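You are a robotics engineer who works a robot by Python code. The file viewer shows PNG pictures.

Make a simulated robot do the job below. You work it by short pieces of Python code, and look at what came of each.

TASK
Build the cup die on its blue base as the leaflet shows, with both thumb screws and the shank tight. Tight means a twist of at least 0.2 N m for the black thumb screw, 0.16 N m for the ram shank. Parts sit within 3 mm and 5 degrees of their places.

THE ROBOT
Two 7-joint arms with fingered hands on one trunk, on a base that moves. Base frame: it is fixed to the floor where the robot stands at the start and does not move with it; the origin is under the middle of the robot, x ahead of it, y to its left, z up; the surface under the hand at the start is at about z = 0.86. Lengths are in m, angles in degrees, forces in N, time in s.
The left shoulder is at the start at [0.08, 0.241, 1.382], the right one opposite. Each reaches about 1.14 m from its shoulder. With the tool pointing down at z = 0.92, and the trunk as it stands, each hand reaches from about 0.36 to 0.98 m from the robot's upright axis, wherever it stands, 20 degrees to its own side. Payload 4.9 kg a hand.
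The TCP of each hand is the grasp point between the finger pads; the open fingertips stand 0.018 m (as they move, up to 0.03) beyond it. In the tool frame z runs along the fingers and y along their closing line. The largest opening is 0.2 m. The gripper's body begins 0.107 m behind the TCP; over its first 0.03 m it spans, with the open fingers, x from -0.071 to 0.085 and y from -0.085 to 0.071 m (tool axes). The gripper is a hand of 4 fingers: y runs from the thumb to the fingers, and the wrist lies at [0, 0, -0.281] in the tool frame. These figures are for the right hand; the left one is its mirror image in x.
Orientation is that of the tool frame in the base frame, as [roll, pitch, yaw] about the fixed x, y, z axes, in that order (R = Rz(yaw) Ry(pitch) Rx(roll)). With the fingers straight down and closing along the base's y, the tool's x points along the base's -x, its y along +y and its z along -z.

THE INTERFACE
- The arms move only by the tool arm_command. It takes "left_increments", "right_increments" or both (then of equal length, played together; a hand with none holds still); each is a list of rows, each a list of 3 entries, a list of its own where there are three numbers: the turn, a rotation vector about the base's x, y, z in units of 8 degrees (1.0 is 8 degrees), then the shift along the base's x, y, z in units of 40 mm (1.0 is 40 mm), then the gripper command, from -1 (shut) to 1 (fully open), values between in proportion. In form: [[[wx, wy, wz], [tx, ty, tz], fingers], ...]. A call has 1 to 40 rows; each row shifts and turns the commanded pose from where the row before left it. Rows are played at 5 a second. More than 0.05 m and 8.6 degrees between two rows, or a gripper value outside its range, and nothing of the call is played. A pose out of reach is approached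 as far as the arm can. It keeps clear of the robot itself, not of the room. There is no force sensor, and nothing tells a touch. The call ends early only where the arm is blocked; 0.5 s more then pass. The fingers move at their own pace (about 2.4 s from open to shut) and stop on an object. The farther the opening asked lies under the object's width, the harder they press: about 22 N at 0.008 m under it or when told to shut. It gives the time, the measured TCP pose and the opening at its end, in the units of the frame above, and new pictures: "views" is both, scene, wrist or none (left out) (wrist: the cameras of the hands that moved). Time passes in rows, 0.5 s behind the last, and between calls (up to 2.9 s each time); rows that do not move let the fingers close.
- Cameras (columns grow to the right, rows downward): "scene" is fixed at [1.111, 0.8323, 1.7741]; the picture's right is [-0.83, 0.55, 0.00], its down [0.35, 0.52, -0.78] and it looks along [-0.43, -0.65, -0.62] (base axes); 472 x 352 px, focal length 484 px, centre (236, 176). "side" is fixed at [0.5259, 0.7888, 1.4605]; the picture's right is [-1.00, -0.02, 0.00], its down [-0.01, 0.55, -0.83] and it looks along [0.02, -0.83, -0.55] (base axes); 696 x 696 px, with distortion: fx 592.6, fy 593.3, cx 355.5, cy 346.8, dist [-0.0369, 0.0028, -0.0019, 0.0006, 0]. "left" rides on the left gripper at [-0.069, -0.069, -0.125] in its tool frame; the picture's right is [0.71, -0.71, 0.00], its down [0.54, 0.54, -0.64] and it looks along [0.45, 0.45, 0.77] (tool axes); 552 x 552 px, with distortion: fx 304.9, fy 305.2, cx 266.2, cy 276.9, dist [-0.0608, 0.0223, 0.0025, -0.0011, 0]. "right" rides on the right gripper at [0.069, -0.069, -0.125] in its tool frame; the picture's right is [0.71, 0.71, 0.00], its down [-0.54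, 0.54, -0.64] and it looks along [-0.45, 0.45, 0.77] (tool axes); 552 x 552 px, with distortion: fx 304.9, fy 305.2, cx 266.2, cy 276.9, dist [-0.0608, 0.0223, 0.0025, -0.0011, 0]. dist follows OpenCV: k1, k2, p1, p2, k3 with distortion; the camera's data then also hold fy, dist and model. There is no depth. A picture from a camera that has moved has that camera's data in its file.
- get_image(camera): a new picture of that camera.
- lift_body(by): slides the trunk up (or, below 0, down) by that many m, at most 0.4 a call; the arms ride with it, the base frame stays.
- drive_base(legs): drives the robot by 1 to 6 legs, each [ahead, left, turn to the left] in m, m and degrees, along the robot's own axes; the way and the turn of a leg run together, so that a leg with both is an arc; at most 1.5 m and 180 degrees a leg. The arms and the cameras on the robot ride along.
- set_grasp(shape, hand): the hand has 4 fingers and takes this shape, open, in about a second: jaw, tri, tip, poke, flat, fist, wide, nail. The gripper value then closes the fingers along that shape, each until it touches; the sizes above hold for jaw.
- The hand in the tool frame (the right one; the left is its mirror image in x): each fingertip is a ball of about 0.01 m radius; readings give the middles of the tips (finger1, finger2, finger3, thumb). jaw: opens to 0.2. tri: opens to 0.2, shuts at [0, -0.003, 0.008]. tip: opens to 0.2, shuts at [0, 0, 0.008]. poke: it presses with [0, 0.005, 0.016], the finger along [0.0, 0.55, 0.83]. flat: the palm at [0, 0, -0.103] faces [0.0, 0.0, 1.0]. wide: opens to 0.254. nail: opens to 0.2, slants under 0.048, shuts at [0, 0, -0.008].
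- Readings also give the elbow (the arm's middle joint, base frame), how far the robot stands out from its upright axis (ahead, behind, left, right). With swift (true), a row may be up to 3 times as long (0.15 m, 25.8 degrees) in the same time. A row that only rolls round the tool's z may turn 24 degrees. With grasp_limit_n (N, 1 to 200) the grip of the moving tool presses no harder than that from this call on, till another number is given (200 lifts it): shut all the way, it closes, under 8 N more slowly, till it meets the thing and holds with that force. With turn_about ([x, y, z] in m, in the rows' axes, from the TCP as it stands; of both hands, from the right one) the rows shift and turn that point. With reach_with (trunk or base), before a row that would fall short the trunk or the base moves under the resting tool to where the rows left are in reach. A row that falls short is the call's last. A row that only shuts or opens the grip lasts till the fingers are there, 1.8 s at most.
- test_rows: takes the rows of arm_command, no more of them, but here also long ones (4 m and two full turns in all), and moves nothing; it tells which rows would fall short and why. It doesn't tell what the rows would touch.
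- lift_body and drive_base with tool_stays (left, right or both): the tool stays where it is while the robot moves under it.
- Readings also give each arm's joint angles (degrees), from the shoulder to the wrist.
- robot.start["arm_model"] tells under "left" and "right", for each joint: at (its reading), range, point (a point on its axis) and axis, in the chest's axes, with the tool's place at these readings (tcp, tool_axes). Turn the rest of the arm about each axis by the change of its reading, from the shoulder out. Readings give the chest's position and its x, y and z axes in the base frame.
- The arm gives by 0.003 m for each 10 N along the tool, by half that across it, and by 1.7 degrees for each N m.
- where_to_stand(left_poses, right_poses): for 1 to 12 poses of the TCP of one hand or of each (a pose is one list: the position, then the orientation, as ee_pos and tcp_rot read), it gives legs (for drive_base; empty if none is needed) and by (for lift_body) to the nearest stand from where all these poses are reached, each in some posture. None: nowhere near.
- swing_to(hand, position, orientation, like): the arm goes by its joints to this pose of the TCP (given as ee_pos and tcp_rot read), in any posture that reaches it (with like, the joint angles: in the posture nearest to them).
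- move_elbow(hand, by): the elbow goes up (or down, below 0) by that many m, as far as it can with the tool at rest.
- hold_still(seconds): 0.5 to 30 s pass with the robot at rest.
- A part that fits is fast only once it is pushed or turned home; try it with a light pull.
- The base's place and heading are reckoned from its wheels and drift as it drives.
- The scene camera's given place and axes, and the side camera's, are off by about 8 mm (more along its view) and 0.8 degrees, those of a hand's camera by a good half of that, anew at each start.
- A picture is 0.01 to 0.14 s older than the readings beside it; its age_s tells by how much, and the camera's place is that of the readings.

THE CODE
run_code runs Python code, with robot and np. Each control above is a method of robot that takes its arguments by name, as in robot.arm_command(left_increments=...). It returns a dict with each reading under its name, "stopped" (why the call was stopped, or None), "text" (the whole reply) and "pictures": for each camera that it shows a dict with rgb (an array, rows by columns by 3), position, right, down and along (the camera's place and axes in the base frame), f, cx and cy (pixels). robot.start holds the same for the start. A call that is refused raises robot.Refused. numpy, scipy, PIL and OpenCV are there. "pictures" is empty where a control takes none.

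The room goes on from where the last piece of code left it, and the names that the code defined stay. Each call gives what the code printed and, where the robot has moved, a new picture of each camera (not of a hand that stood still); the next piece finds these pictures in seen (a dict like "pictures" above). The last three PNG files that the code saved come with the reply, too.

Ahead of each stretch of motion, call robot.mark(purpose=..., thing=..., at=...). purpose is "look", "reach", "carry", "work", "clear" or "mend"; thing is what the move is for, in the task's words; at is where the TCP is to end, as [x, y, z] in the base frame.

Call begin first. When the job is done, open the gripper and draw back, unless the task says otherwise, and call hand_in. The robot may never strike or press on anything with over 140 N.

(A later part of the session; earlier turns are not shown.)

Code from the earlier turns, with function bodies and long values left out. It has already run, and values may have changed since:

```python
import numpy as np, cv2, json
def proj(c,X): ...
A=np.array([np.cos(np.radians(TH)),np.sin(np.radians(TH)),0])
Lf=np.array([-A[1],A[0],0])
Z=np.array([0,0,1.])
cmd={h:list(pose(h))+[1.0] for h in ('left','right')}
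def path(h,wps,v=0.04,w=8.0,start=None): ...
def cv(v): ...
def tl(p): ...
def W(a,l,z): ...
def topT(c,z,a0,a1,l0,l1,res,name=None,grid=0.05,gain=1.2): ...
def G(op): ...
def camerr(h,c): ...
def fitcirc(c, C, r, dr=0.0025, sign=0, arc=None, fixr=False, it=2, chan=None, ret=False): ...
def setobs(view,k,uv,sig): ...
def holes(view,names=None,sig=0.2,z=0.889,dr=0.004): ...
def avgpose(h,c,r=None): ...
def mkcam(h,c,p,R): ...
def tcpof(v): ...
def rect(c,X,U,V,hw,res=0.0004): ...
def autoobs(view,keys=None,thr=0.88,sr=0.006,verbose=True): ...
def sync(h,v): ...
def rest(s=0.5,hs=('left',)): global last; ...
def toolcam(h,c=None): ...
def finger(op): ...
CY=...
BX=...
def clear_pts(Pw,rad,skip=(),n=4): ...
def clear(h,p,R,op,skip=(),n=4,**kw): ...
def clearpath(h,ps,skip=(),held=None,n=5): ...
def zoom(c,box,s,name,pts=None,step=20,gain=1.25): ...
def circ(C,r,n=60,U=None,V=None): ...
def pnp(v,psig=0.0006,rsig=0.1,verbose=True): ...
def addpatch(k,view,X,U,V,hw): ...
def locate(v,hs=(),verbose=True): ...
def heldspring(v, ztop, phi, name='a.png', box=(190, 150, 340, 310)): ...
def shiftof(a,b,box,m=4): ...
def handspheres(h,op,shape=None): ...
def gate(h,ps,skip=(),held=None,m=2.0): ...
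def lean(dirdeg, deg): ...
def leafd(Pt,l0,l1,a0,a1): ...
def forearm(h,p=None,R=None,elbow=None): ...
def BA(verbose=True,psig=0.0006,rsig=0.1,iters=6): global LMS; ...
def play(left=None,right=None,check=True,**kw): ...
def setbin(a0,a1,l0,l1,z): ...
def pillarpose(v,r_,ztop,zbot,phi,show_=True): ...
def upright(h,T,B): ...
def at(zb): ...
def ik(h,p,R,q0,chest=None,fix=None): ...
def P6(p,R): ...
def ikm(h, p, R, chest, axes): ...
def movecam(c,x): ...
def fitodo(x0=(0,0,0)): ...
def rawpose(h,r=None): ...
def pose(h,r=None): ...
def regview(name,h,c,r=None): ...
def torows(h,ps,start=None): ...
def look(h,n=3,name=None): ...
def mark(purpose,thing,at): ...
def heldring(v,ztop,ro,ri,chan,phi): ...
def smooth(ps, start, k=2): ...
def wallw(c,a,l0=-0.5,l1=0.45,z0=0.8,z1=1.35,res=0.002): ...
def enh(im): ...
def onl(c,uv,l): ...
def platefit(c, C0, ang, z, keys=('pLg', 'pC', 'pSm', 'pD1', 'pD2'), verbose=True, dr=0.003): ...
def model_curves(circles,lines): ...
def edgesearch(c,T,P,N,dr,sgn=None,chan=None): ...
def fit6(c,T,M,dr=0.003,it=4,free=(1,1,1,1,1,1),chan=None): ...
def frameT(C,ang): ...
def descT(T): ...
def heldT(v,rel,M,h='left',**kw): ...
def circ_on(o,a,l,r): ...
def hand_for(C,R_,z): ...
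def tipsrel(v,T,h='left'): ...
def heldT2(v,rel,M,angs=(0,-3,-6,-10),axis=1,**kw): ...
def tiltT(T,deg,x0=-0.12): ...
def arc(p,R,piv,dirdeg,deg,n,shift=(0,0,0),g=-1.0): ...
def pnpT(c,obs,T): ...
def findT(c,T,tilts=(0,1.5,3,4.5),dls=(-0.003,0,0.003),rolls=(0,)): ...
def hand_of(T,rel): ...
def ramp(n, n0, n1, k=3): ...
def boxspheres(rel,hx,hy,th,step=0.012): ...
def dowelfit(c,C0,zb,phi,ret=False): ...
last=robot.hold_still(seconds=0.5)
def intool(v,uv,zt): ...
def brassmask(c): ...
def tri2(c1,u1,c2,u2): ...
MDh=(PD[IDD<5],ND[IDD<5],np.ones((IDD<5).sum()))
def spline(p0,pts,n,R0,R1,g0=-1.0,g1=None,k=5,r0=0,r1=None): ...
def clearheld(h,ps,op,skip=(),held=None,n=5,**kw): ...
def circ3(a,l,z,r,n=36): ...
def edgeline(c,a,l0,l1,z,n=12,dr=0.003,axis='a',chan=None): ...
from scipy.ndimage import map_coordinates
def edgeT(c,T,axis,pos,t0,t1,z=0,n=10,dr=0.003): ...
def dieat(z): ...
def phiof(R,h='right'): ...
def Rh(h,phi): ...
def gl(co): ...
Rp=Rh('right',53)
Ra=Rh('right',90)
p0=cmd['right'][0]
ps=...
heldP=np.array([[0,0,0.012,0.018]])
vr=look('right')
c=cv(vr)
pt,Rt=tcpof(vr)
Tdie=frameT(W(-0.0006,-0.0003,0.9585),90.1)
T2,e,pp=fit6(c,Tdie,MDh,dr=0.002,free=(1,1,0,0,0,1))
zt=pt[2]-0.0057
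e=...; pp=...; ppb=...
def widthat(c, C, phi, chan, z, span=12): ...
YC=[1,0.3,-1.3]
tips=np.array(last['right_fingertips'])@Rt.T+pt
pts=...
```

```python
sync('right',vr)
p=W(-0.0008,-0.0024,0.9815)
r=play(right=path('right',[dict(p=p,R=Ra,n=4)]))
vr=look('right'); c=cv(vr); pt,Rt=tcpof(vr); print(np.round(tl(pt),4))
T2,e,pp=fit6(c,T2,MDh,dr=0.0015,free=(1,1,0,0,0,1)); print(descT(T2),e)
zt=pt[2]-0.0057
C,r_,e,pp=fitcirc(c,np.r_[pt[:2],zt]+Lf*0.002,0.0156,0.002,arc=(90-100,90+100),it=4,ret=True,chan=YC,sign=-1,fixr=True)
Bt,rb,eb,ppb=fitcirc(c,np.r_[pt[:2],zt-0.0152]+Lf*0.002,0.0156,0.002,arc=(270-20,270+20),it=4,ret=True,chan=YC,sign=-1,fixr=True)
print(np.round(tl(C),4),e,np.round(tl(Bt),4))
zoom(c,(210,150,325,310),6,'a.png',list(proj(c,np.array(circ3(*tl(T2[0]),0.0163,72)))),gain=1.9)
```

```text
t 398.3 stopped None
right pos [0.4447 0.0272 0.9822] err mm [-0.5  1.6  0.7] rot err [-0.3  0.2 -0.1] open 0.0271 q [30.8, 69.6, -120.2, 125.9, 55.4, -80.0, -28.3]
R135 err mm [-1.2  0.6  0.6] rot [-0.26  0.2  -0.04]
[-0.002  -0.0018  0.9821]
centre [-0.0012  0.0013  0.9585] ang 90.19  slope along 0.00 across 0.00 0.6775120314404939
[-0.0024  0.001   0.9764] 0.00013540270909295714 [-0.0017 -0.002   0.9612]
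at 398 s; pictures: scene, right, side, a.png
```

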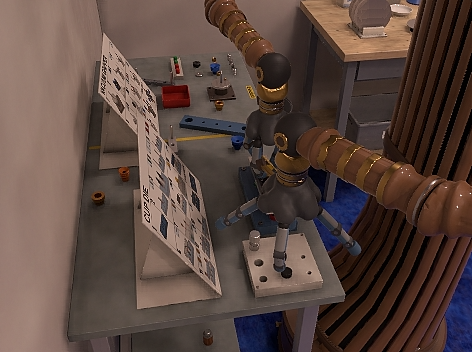

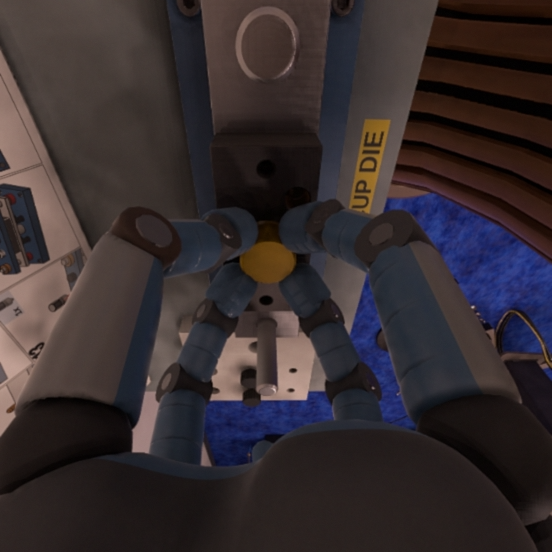

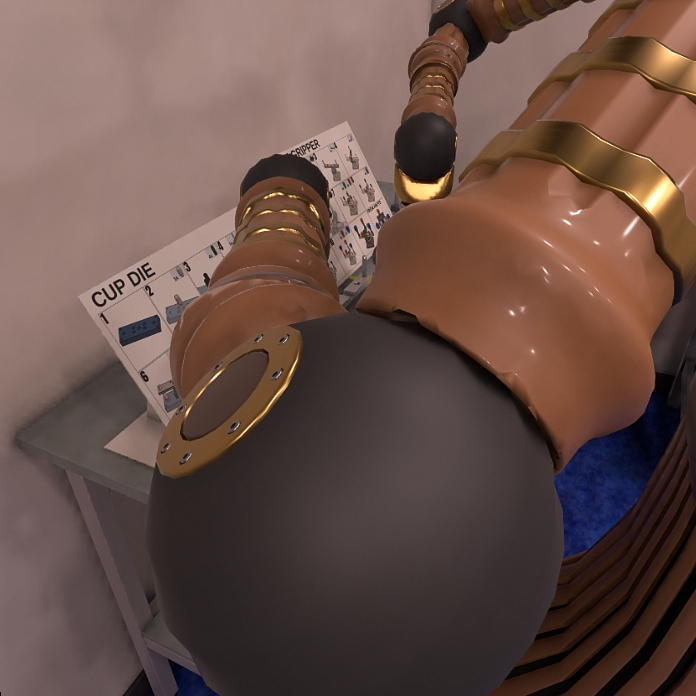

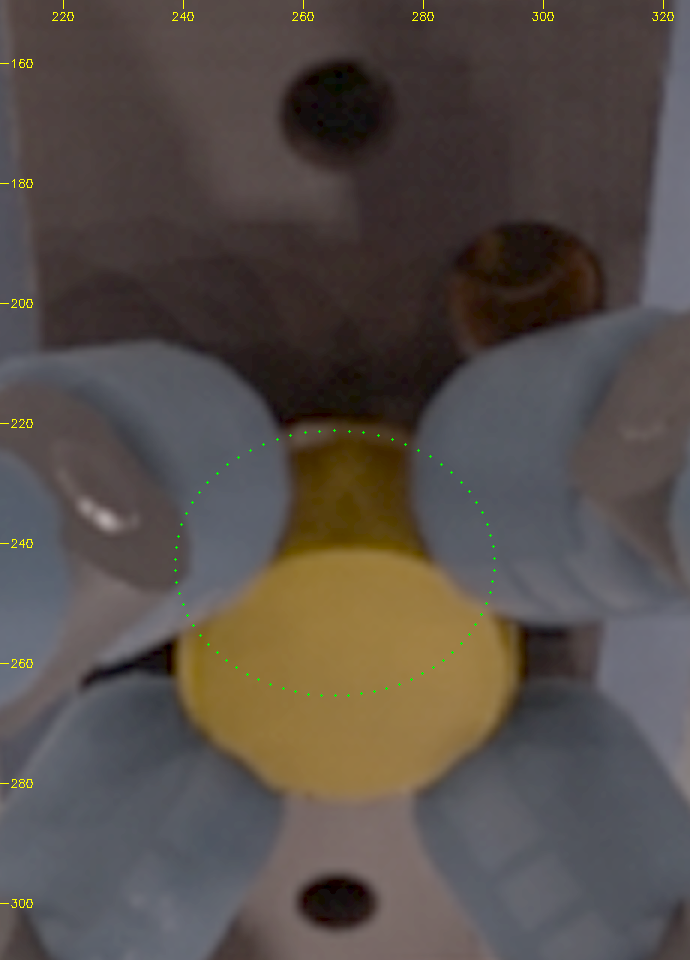

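```python
p=cmd['right'][0]+A*0.0011
ps=path('right',[dict(p=p-Z*0.001,n=1),dict(p=p-Z*0.0055,n=3)])
r=play(right=ps)
vr=look('right'); c=cv(vr); pt,Rt=tcpof(vr); print(np.round(tl(pt),4),last['right_fingertips'])
T2,e,pp=fit6(c,T2,MDh,dr=0.0015,free=(1,1,0,0,0,1)); print(descT(T2),e)
zt=pt[2]-0.0057
C,r_,e,pp=fitcirc(c,np.r_[pt[:2],zt]+Lf*0.002,0.0156,0.002,arc=(90-100,90+100),it=4,ret=True,chan=YC,sign=-1,fixr=True)
print(np.round(tl(C),4),e)
zoom(c,(210,150,325,310),6,'a.png',None,gain=1.9)
```

```text
t 399.8 stopped None
right pos [0.4457 0.0254 0.9771] err mm [-0.5  0.3  1.1] rot err [-0.3  0.3 -0. ] open 0.0272 q [30.6, 69.6, -120.8, 125.1, 55.2, -79.2, -28.5]
R136 err mm [-0.7 -0.2  1.2] rot [-0.29  0.35  0.05]
[-0.0004 -0.0026  0.9772] [[0.0214, -0.0004, 0.0079], [-0.0003, 0.0223, 0.0085], [-0.0223, 0.0006, 0.0076], [-0.0006, -0.0223, 0.0083]]
centre [-0.0005  0.0001  0.9585] ang 90.36  slope along 0.00 across 0.00 0.5304796628614019
[-0.0007  0.0001  0.9715] 0.00023689028460057964
at 400 s; pictures: scene, right, side, a.png
```

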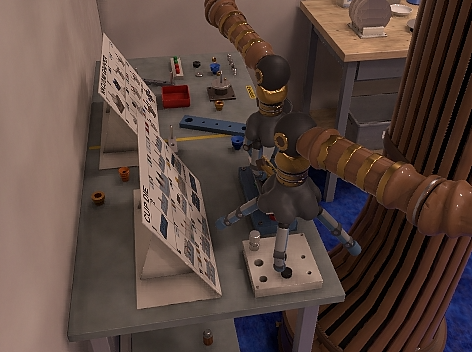

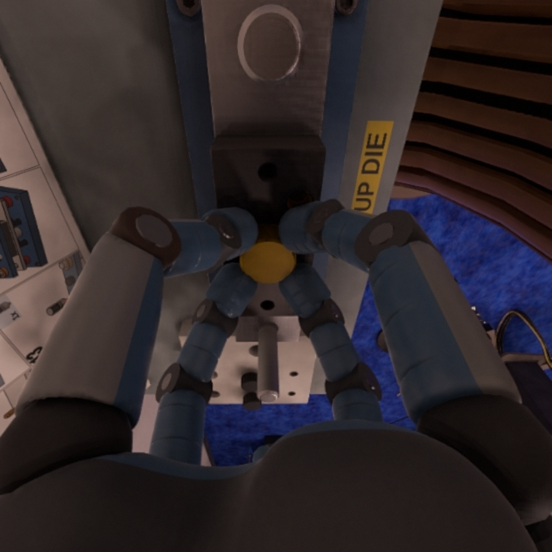

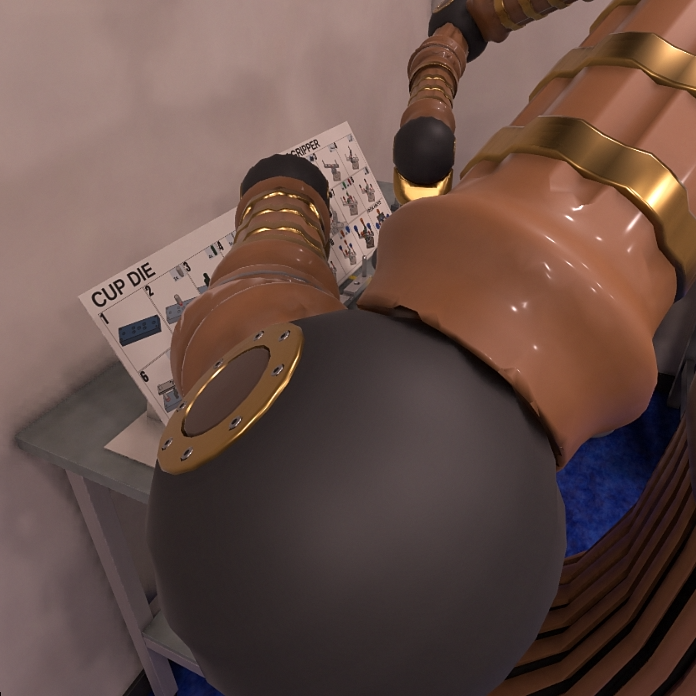

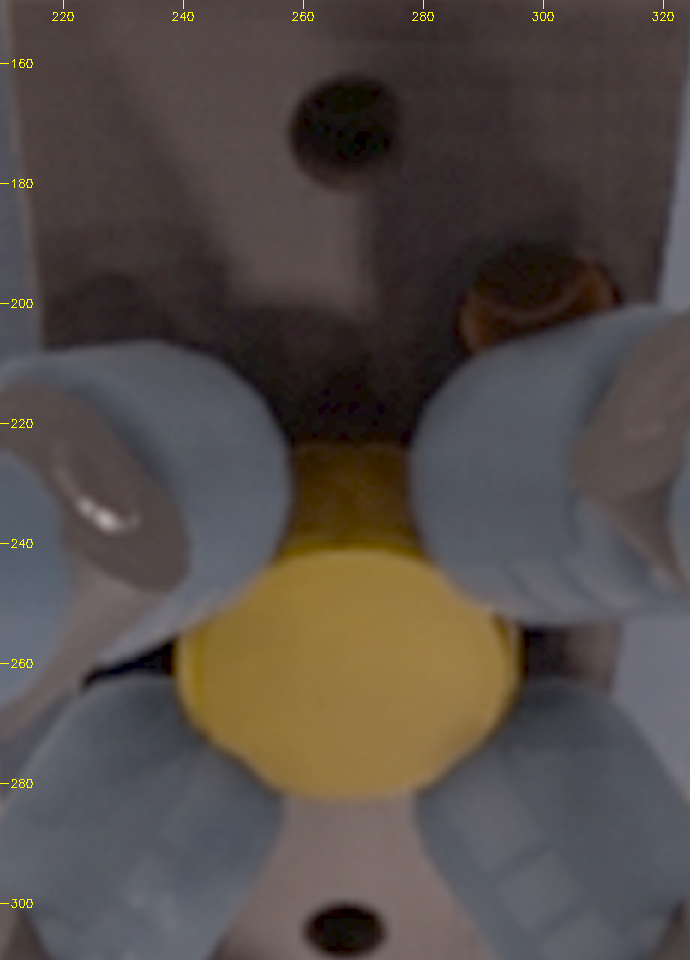

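```python
p=cmd['right'][0]
ps=[(p,Ra,G(0.042))]+path('right',[dict(d=[0,0,0.012],g=G(0.05),n=2)],start=(p,Ra,G(0.042)))
mark('clear','yellow pad',p+Z*0.012)
r=play(right=ps)
vr=look('right'); c=cv(vr); pt,Rt=tcpof(vr); print(np.round(tl(pt),4))
T2,e,pp=fit6(c,T2,MDh,dr=0.0015,free=(1,1,0,0,0,1)); print(descT(T2),e)
zoom(c,(200,130,335,320),5,'a.png',None,gain=1.7)
```

```text
t 402.1 stopped None
right pos [0.4471 0.0254 0.9867] err mm [ 0.9  0.3 -1.3] rot err [-0.3  0.2 -0. ] open 0.0479 q [30.7, 70.2, -119.9, 126.1, 55.9, -79.9, -28.2]
R137 err mm [ 0.4  0.4 -0.9] rot [-0.29  0.16  0.03]
[ 0.0007 -0.002   0.9871]
centre [-0.0007  0.0007  0.9585] ang 90.29  slope along 0.00 across 0.00 0.6203542671163045
at 402 s; pictures: scene, right, side, a.png
```

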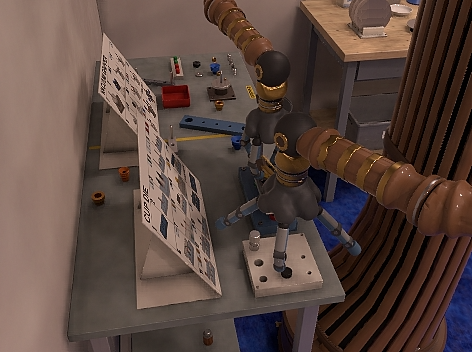

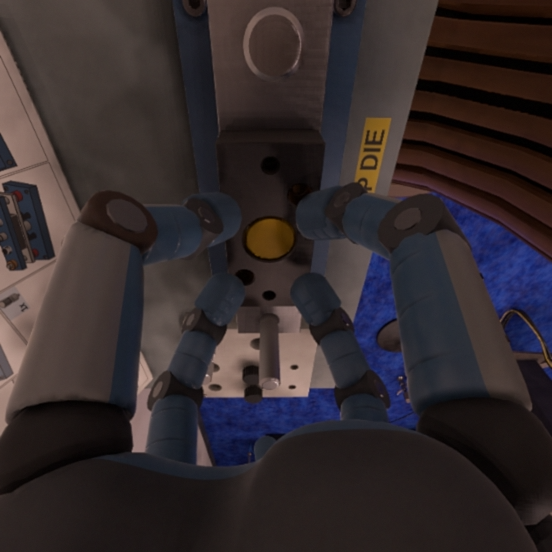

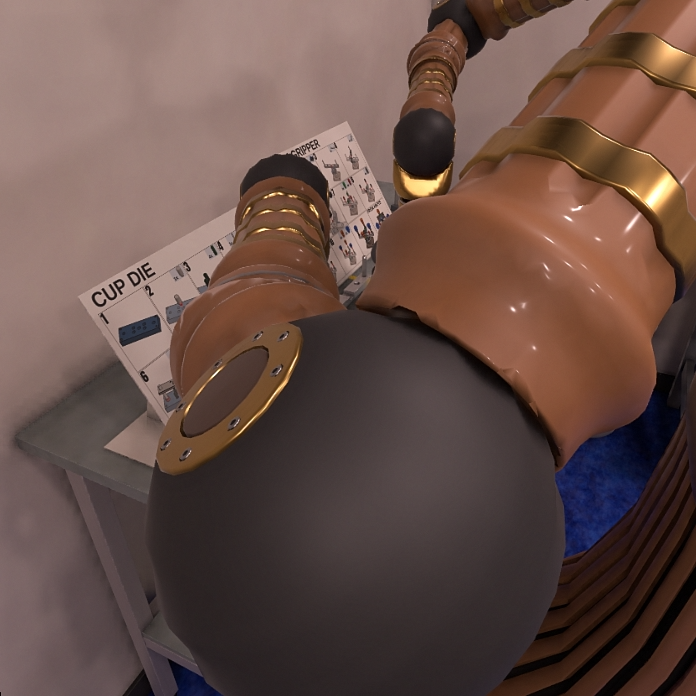

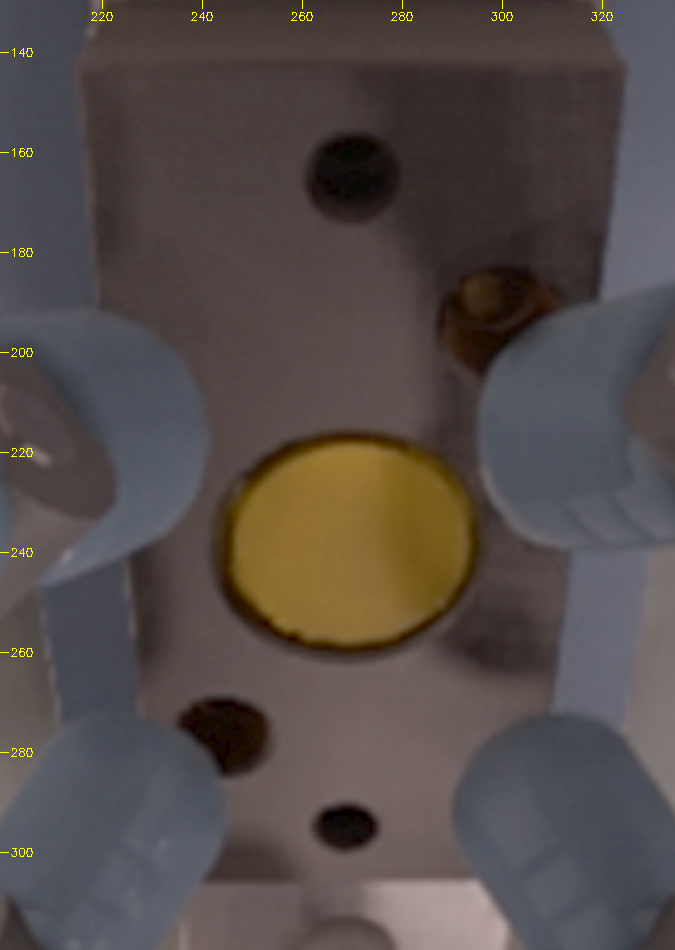

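```python
Rq=Rh('right',155.1); pc=W(0.082,-0.3975,0.8795)
print(clear('right',pc,Rq,0.096,skip=('table',),n=5))
p0,Rs,g0=cmd['right']
ps=spline(p0,[W(0.002,-0.012,1.012),W(0.015,-0.09,1.042),W(0.05,-0.25,1.02),W(0.078,-0.375,0.96),W(0.082,-0.3975,0.915)],20,Rs,Rq,g0,G(0.096),k=4,r0=3)
gate('right',ps,skip=('die',))
t=robot.test_rows(right_increments=torows('right',ps+path('right',[dict(d=[0,0,-0.036])],start=ps[-1]))); print(t['text'][:200])
```

```text
[(3.8, 'topp'), (30.5, 'bl1'), (49.2, 'B2'), (63.1, 'pin2'), (66.4, 'pinbar')]
clear [(20.9, 'topp'), (23.5, 'pR'), (36.0, 'table'), (37.3, 'punch'), (38.8, 'strip')]
every row is in reach
right fingertips at the last pose, as now bent (base frame): [[0.355, -0.401, 0.871], [0.324, -0.365, 0.871], [0.361, -0.334, 0.871], [0.392, -0.37, 0.871]]
at 402 s; pictures: scene, side
```

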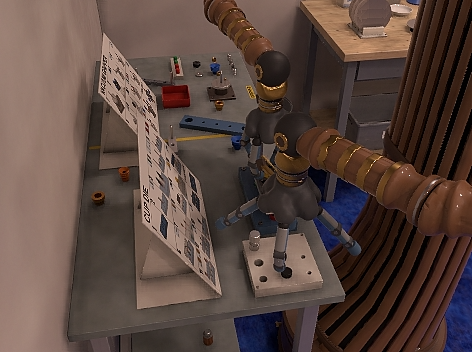

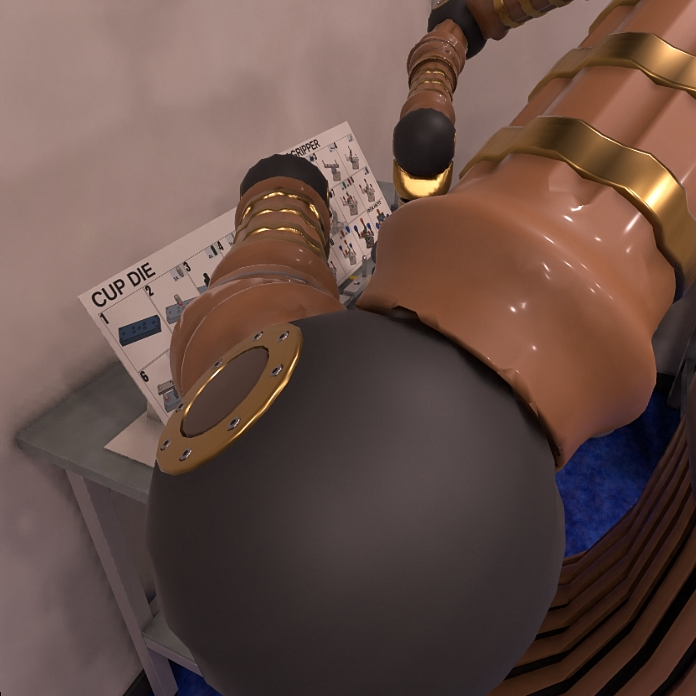

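```python
mark('reach','top plate',pc)
r=play(right=ps)
vr=look('right'); c=cv(vr)
MT=model_curves([(0,0,0.0055),(0.047,0,0.00435),(-0.047,0,0.00435),(0.1,0,0.0125),(-0.1,0,0.014)],[])
MTh=(MT[0],MT[1],np.ones(len(MT[0])))
Tp,e,pp=fit6(c,frameT(W(0.082,-0.3975,0.8795),155.1),MTh,dr=0.004,it=5,free=(1,1,0,0,0,1)); print(descT(Tp),e)
Tp6,e,pp=fit6(c,Tp,MTh,dr=0.002,it=3,free=(1,1,1,0,0,1)); print(descT(Tp6),e)
for x,r0_ in ((0,0.0055),(0.047,0.00435),(-0.047,0.00435),(0.1,0.0125),(-0.1,0.014)):
    C,r_,e=fitcirc(c,Tp[0]+Tp[1][:,0]*x,r0_,0.0015,sign=1,it=3); print(x,np.round(Tp[1].T@(C-Tp[0])*1000,1),round(r_*1000,2),round(e*1000,2))
tipsrel(vr,Tp,'right')
zoom(c,(130,0,410,420),2.6,'a.png',pp,gain=1.6)
```

```text
t 407.2 stopped None
right pos [ 0.3572 -0.3682  0.9153] err mm [0.5 0.2 0.3] rot err [-0.  -0.1 -0.1] open 0.0954 q [71.8, 85.7, -136.8, 114.7, 61.0, -50.9, -141.7]
R138 err mm [0.2 0.4 0. ] rot [ 0.01 -0.12 -0.07]
centre [ 0.081  -0.3963  0.8795] ang 155.66  slope along 0.00 across 0.00 0.4972604790898281
centre [ 0.0818 -0.3968  0.8804] ang 155.60  slope along 0.00 across 0.00 0.5101712434751562
0 [0.  0.6 0. ] 5.81 0.11
0.047 [47.2 -0.   0. ] 5.25 0.09
-0.047 [-46.7   0.8   0. ] 5.26 0.12
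0.1 [100.   -0.2   0. ] 12.76 0.13
-0.1 [-100.5    0.5    0. ] 13.35 0.14
tips in part frame [[-41.8, 40.7, 28.0], [39.3, 40.1, 27.2], [38.4, -41.1, 27.4], [-41.7, -39.7, 27.5]]
at 407 s; pictures: scene, right, side, a.png
```

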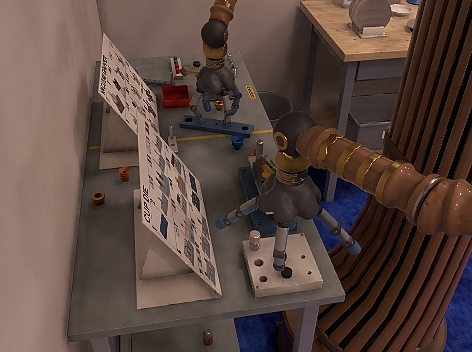

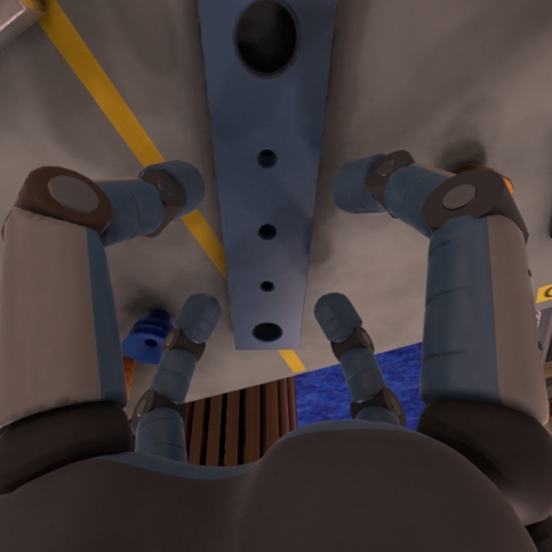

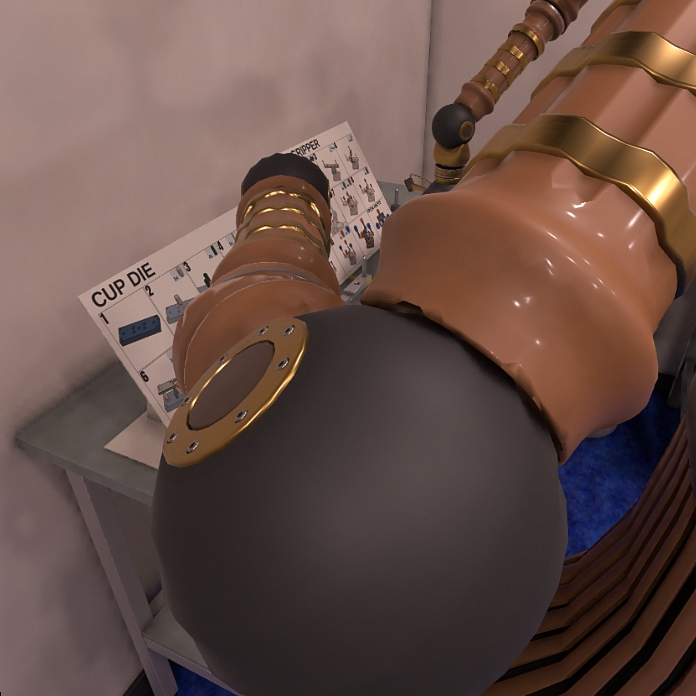

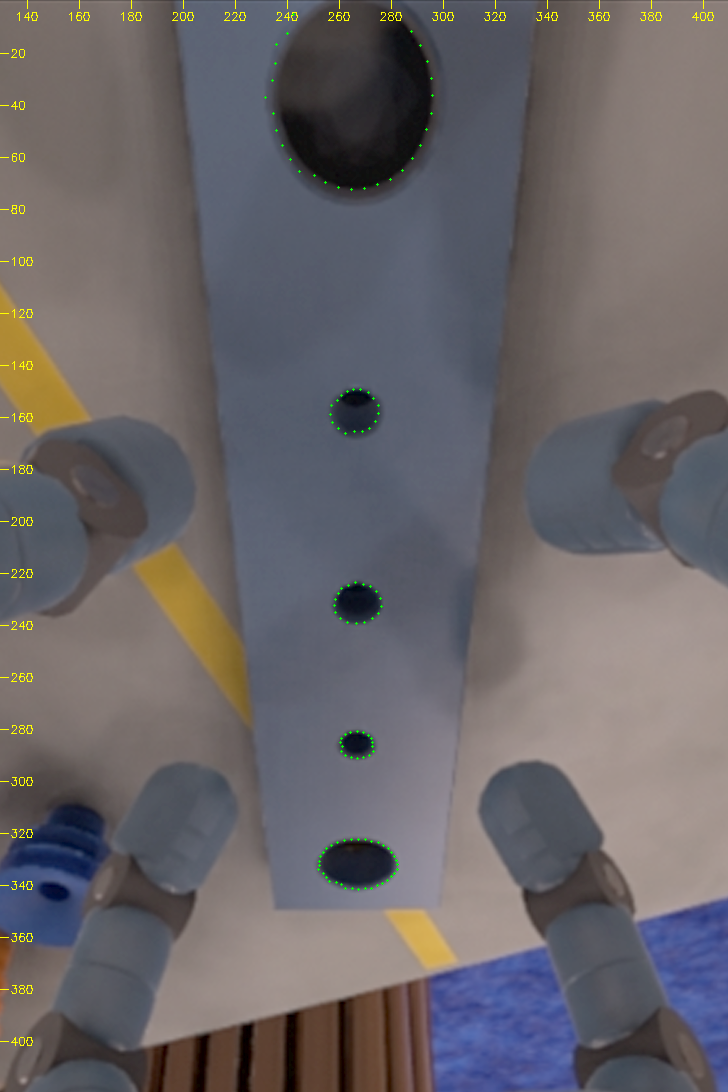

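```python
Tp=(np.r_[Tp6[0][:2],0.880],Tp6[1])
for ax,pos,t0,t1 in ((1,0.028,-0.11,0.12),(1,-0.028,-0.11,0.12),(0,0.123,-0.022,0.022)):
    o_,u=edgeT(c,Tp,ax,pos,t0,t1,0,n=14,dr=0.004); print(ax,pos,o_)
topT(c,0.880,-0.05,0.21,-0.5,-0.3,0.00025,'a.png',gain=1.6)
```

```text
1 0.028 [30.  29.9 29.3 29.1 28.8 28.7 29.1 28.7 29.2 27.6 27.3 27.2 27.5 27.1]
1 -0.028 [-27.7 -27.3 -28.  -28.1 -27.9 -28.  -28.3 -28.8 -29.1 -28.8 -28.9 -28.9 -29.2 -29.2]
0 0.123 [124.5 124.6 124.6 124.7 124.7 124.7 124.9 124.9 124.9 124.6 124.7 124.7 124.9 125. ]
at 407 s; pictures: a.png
```

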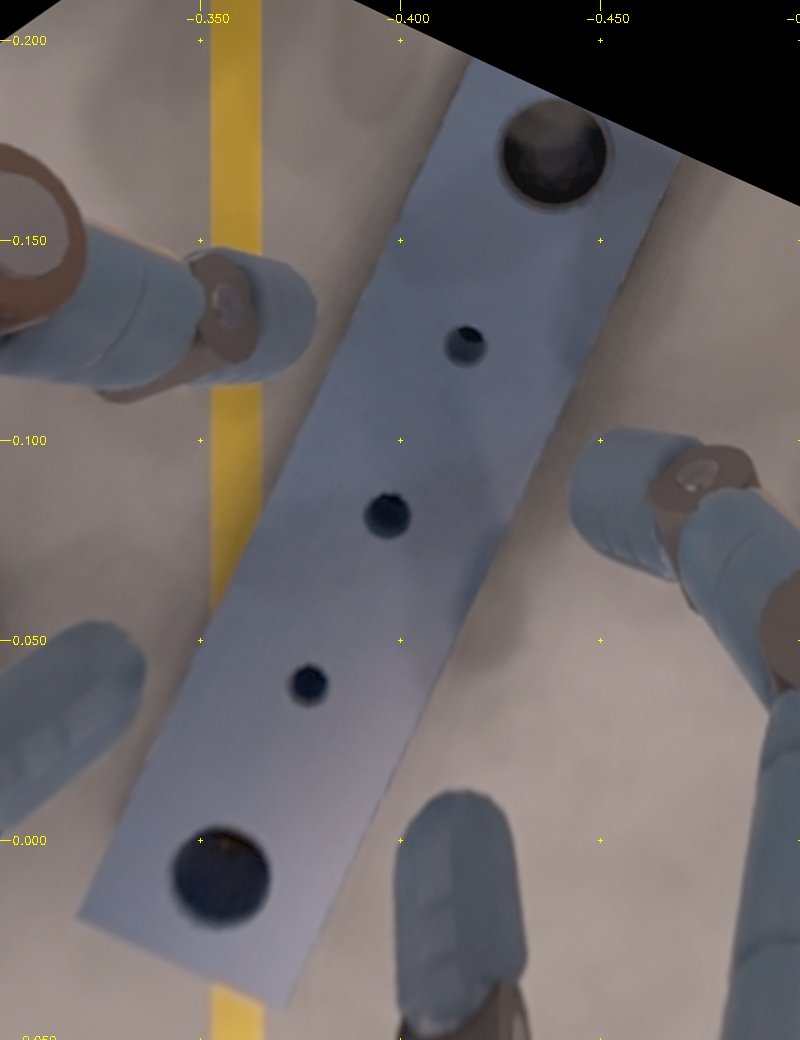

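```python
MT=model_curves([(0,0,0.0058),(0.047,0,0.0053),(-0.047,0,0.0053),(0.1,0,0.0127),(-0.1,0,0.0148)],[((-0.11,0.0285),(-0.05,0.0285),(0,1)),((-0.11,-0.0285),(-0.05,-0.0285),(0,-1)),((0.06,0.0285),(0.12,0.0285),(0,1)),((0.06,-0.0285),(0.12,-0.0285),(0,-1)),((0.125,-0.024),(0.125,0.024),(1,0))])
MTa=(MT[0],MT[1],np.where(MT[2]<5,1.0,-1.0)); BL=[-1,0,1.2]
Tp,e,pp=fit6(c,frameT(Tp[0],155.05),MTa,dr=0.0015,it=3,free=(1,1,1,0,0,1),chan=BL); print(descT(Tp),e)
zoom(c,(130,0,410,420),2.6,'a.png',pp,gain=1.6)
ang=np.degrees(np.arctan2(Tp[1][:,0]@Lf,Tp[1][:,0]@A)); Rq=Rh('right',ang)
assert abs(ang-155.1)<0.5 and e<0.6
sync('right',vr)
p=np.r_[(Tp[0]+Tp[1][:,0]*0.0003)[:2],0.8803]
ps=path('right',[dict(p=np.r_[p[:2],0.903],R=Rq,g=G(0.106),n=2),dict(p=p,n=4)])
ps+=[(p,Rq,-1.0)]*2
r=play(right=ps,grasp_limit_n=200)
vr=look('right'); c=cv(vr)
T1,e,pp=fit6(c,Tp,MTa,dr=0.002,free=(1,1,0,0,0,1),chan=BL); print(descT(T1),e); tipsrel(vr,T1,'right')
zoom(c,(130,0,410,420),2.6,'b.png',pp,gain=1.6)
```

```text
centre [ 0.0814 -0.3968  0.8803] ang 155.19  slope along 0.00 across 0.00 0.3530283917120187
t 410.7 stopped None
right pos [ 0.3569 -0.367   0.8802] err mm [ 0.7  0.2 -0.1] rot err [-0.2  0.1  0.1] open 0.0803 q [70.6, 82.3, -138.6, 110.8, 58.9, -49.8, -141.9]
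R139 err mm [ 0.7  0.4 -0.2] rot [-0.17  0.15  0.08]
centre [ 0.0815 -0.3981  0.8803] ang 155.14  slope along 0.00 across 0.00 0.2897069736962349
tips in part frame [[-32.7, 35.5, -8.2], [33.3, 36.0, -7.1], [32.9, -37.3, -8.0], [-34.0, -36.2, -8.6]]
at 411 s; pictures: scene, right, side, a.png, b.png
```

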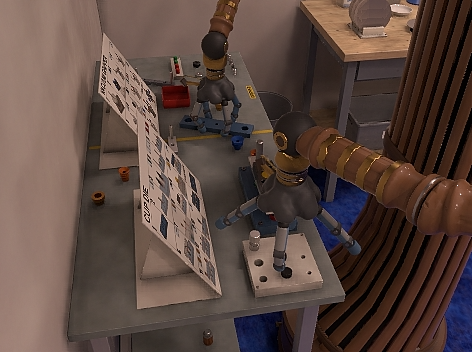

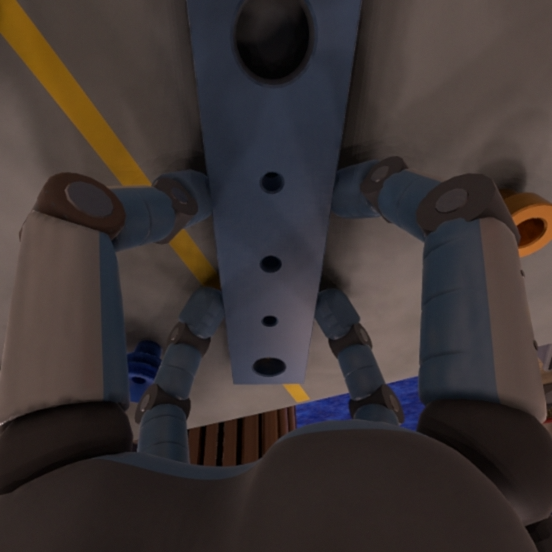

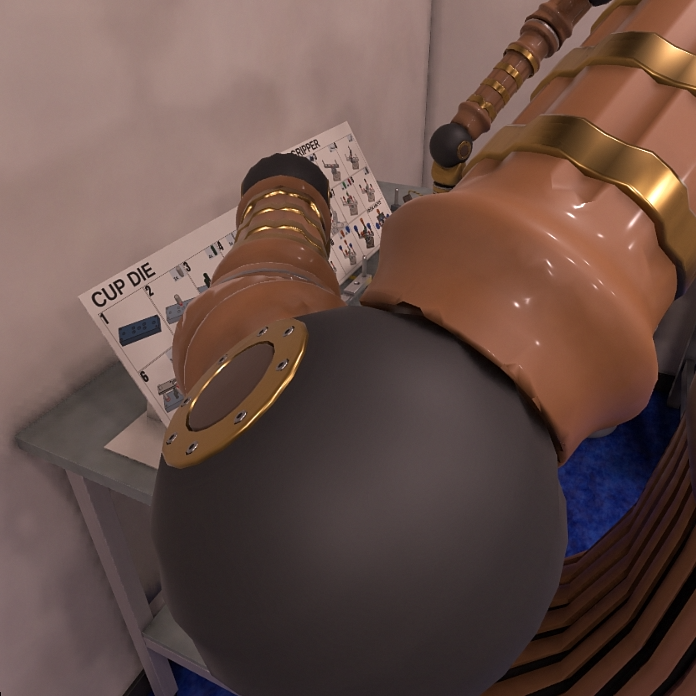

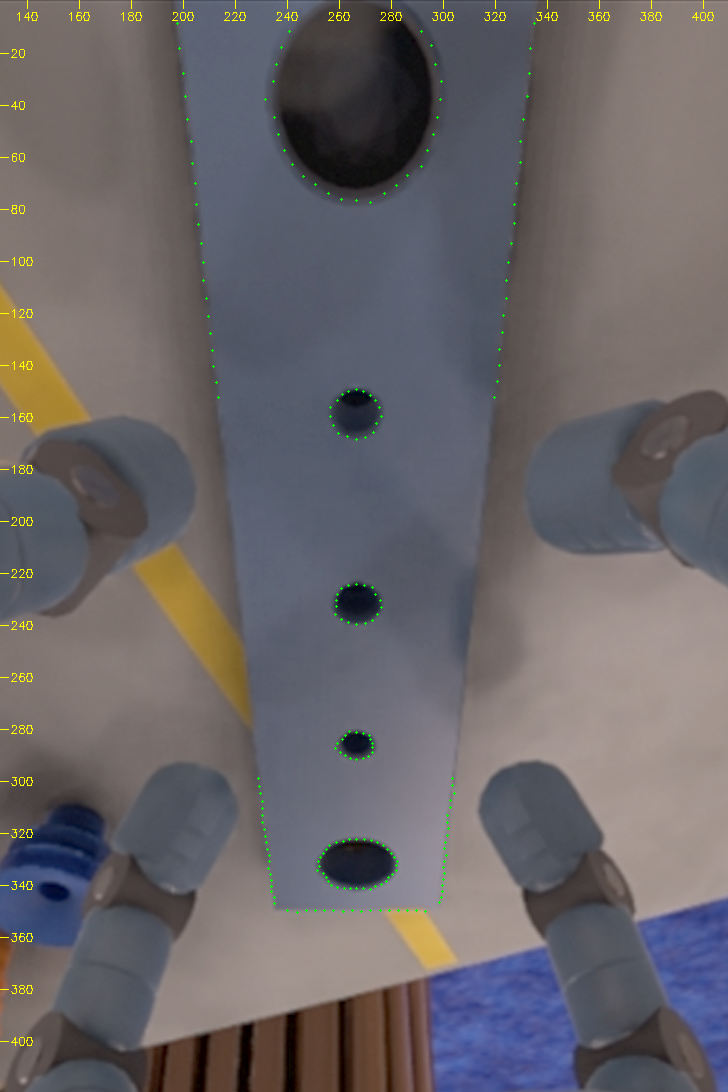

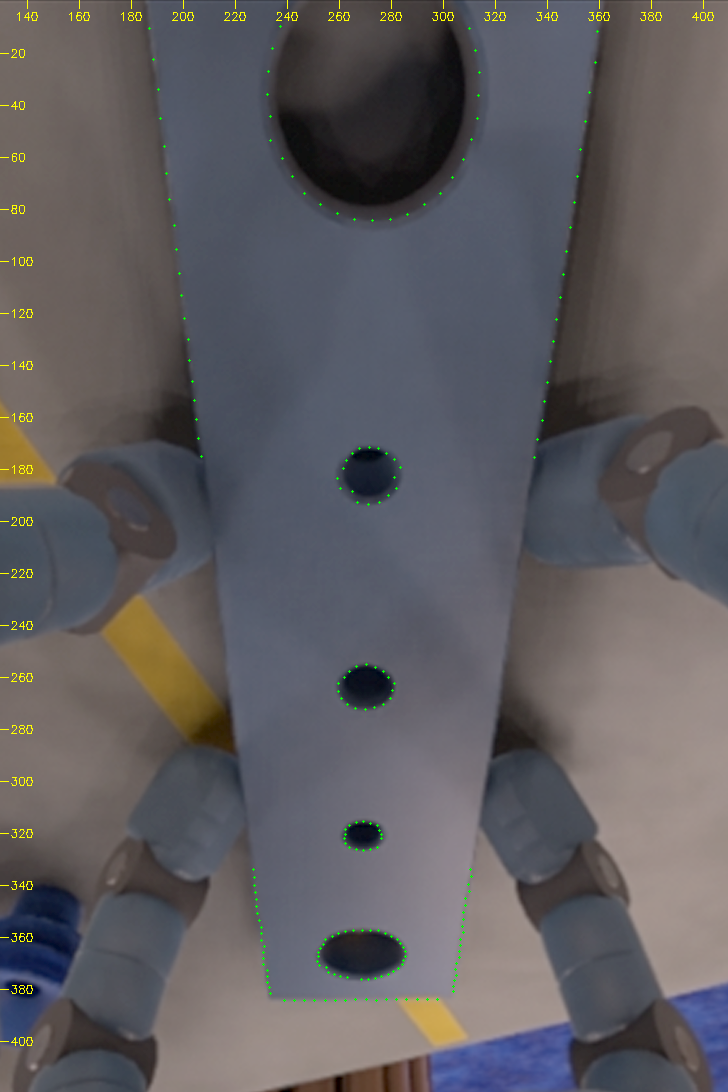

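```python
pt,Rt=tcpof(vr); relP=(Rt.T@(T1[0]-pt),Rt.T@T1[1]); relP0=relP
ps=path('right',[dict(d=[0,0,0.016],n=4)])
mark('carry','top plate',W(0,0,0.977))
r=play(right=ps)
vr=look('right')
T1,relP,pp=heldT(vr,relP,MTa,h='right',chan=BL,dr=0.004,it=5); tipsrel(vr,T1,'right')
zoom(cv(vr),(130,0,410,420),2.6,'b.png',pp,gain=1.6)
```

```text
t 412.6 stopped None
right pos [ 0.3556 -0.3677  0.8964] err mm [-0.6 -0.5  0.1] rot err [-0.2  0.1  0.1] open 0.0789 q [71.0, 83.9, -137.9, 112.7, 59.8, -50.4, -141.7]
R140 err mm [-0.6 -0.5 -0.4] rot [-0.18  0.17  0.08]
centre [ 0.0775 -0.3984  0.8963] ang 154.73  slope along -0.55 across 0.09 fit 0.29 in tool [ 0.1  3.2 -0.4] moved [-1.5  2.2 -0.2] [ 0.07  0.55 -0.41]
tips in part frame [[-33.4, 34.8, -7.7], [27.9, 35.7, -6.7], [27.2, -37.0, -5.7], [-35.6, -36.4, -9.6]]
at 413 s; pictures: scene, right, side, b.png
```

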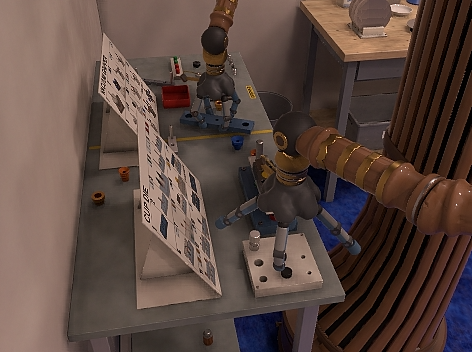

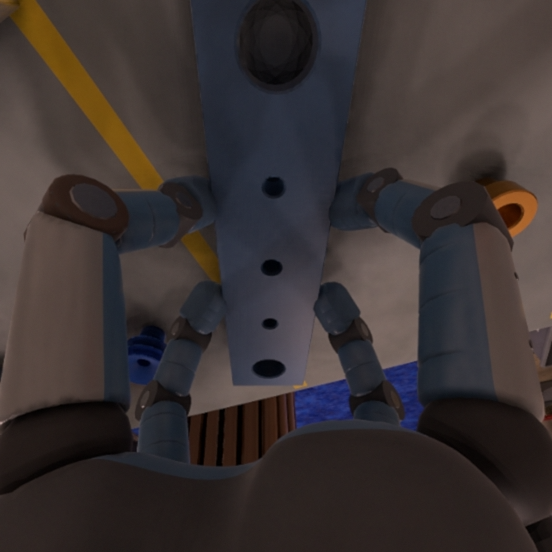

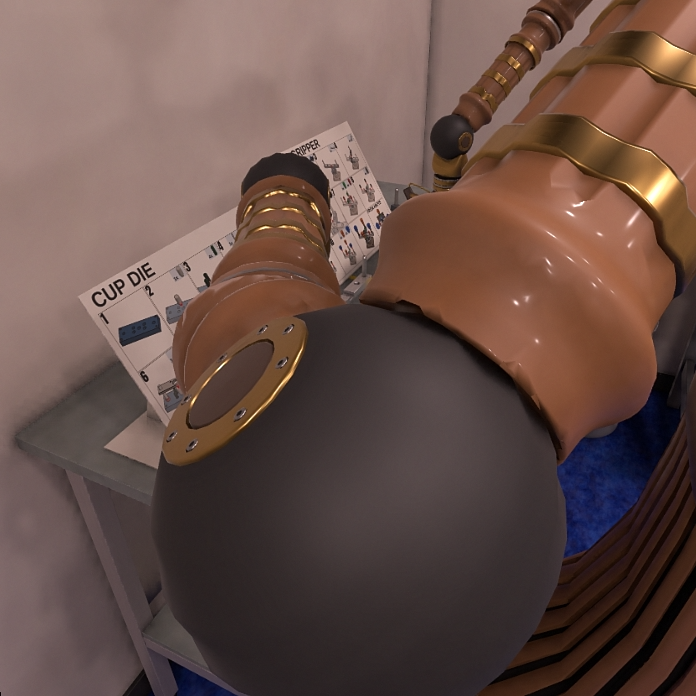

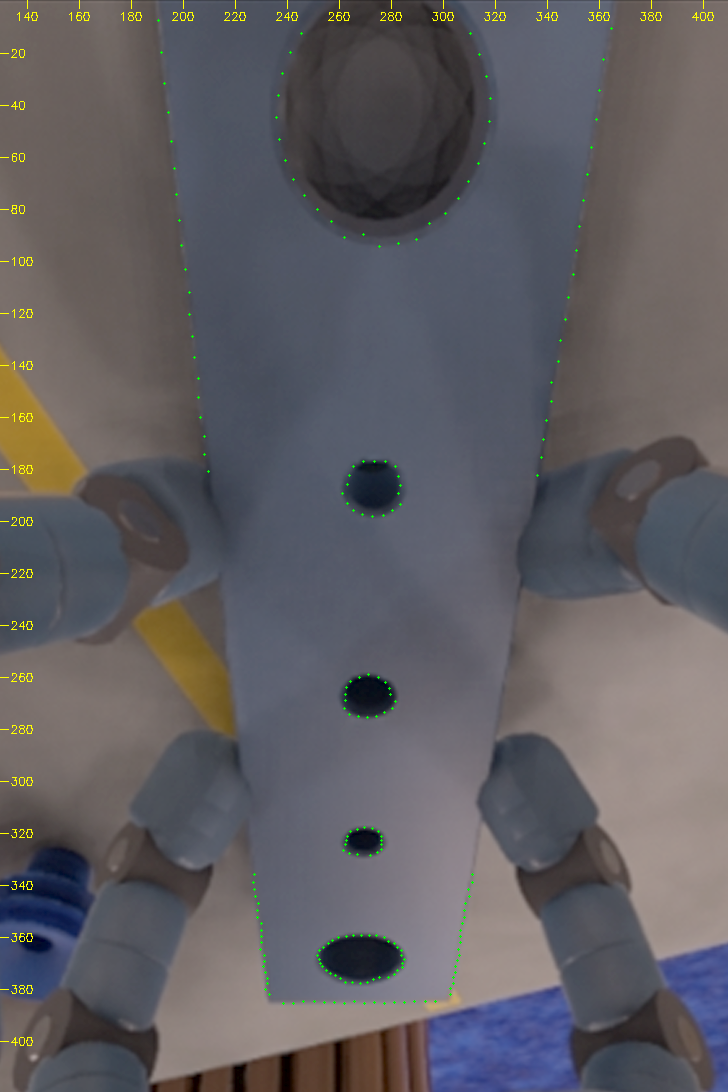

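```python
vr=look('right')
T1,relP,pp=heldT(vr,relP,MTa,h='right',chan=BL,dr=0.002,it=3)
BX.pop('topp',None)
pt,Rt=hand_of(frameT(W(-0.0005,-0.0005,1.027),90.1),relP); print(np.round(tl(pt),4),phiof(Rt))
p0,Rs,_=cmd['right']
ps=spline(p0,[W(0.08,-0.39,0.94),W(0.068,-0.34,1.005),W(0.045,-0.24,1.036),W(0.015,-0.09,1.038),W(0.003,-0.022,1.032),pt],30,Rs,Rt,k=6,r0=4,r1=26)
held=boxspheres(relP,0.125,0.0285,0.019)
print(clearheld('right',ps,0.079,held=held,skip=('table',)))
Pq=np.array([p0]+[p for p,_,_ in ps]+[ps[-1][0]]); print(np.linalg.norm(np.diff(Pq,2,axis=0),axis=1).max()/0.04)
t=robot.test_rows(right_increments=torows('right',ps)); print(t['text'][:100])
```

```text
R141 err mm [-0.6 -0.5 -0.4] rot [-0.18  0.17  0.08]
centre [ 0.0775 -0.3983  0.8962] ang 154.71  slope along -0.54 across -0.25 fit 0.27 in tool [ 0.   3.2 -0.3] moved [-0.   0.1  0.1] [-0.34 -0.01 -0.02]
[ 0.0019 -0.0027  1.0267] 90.65660736034856
[(6.2, 'pL'), (6.2, 'pR'), (42.5, 'bl1'), (45.5, 'die'), (57.7, 'B2')]
0.10604573852341884
every row is in reach
right fingertips at the last pose, as now bent (base frame): [[0.403, 0.011, 1
at 413 s; pictures: scene, side
```

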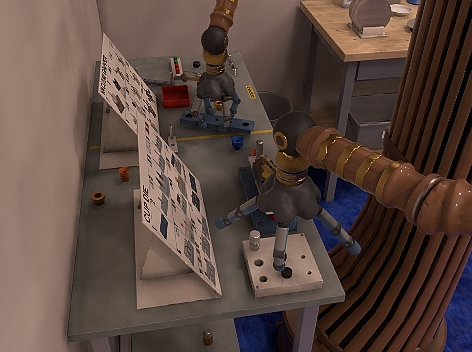

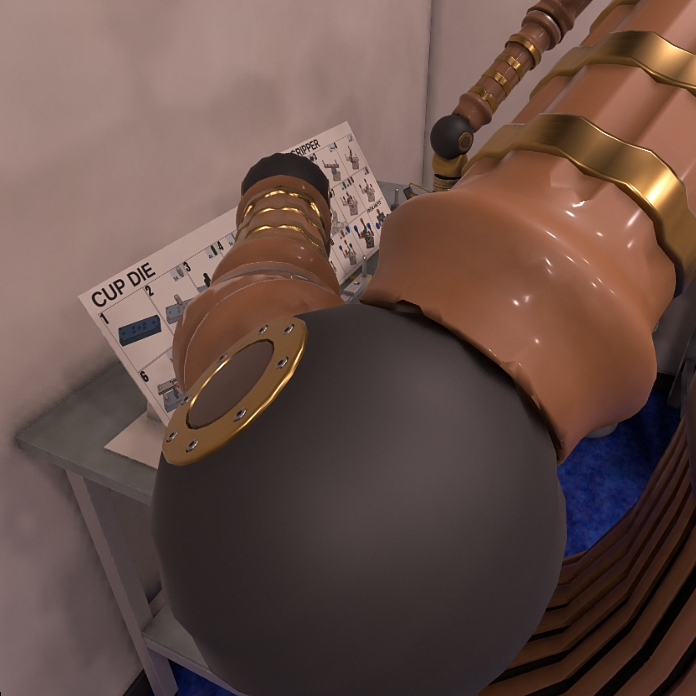

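```python
pt=pt+Z*0.002
ps=spline(p0,[W(0.08,-0.39,0.94),W(0.068,-0.34,1.008),W(0.045,-0.24,1.041),W(0.015,-0.09,1.043),W(0.003,-0.022,1.035),pt],28,Rs,Rt,k=6,r0=4,r1=24)
r=play(right=ps)
vr=look('right'); c=cv(vr)
T1,relP,pp=heldT(vr,relP,MTa,h='right',chan=BL,dr=0.003,it=4); tipsrel(vr,T1,'right')
zoom(c,(130,0,410,420),2.6,'b.png',list(pp)+list(proj(c,np.array(circ3(-0.0005,-0.1007,0.998,0.0084,16)))),gain=1.6)
```

```text
t 419.3 stopped None
right pos [0.4471 0.0241 1.0279] err mm [-0.4 -0.1 -0.8] rot err [-0.   0.1  0. ] open 0.079 q [36.3, 62.8, -111.4, 129.8, 56.2, -91.9, -34.8]
R142 err mm [-0.3 -0.2 -0.3] rot [-0.08  0.05  0.03]
centre [-0.0008 -0.0014  1.0303] ang 90.29  slope along -1.47 across 0.11 fit 0.38 in tool [ 0.6  2.7 -1.9] moved [ 0.5 -0.5 -1.6] [0.09 1.37 0.16]
tips in part frame [[-32.3, 35.2, -10.3], [29.5, 33.9, -7.5], [28.7, -35.7, -7.1], [-34.2, -36.1, -10.2]]
at 419 s; pictures: scene, right, side, b.png
```

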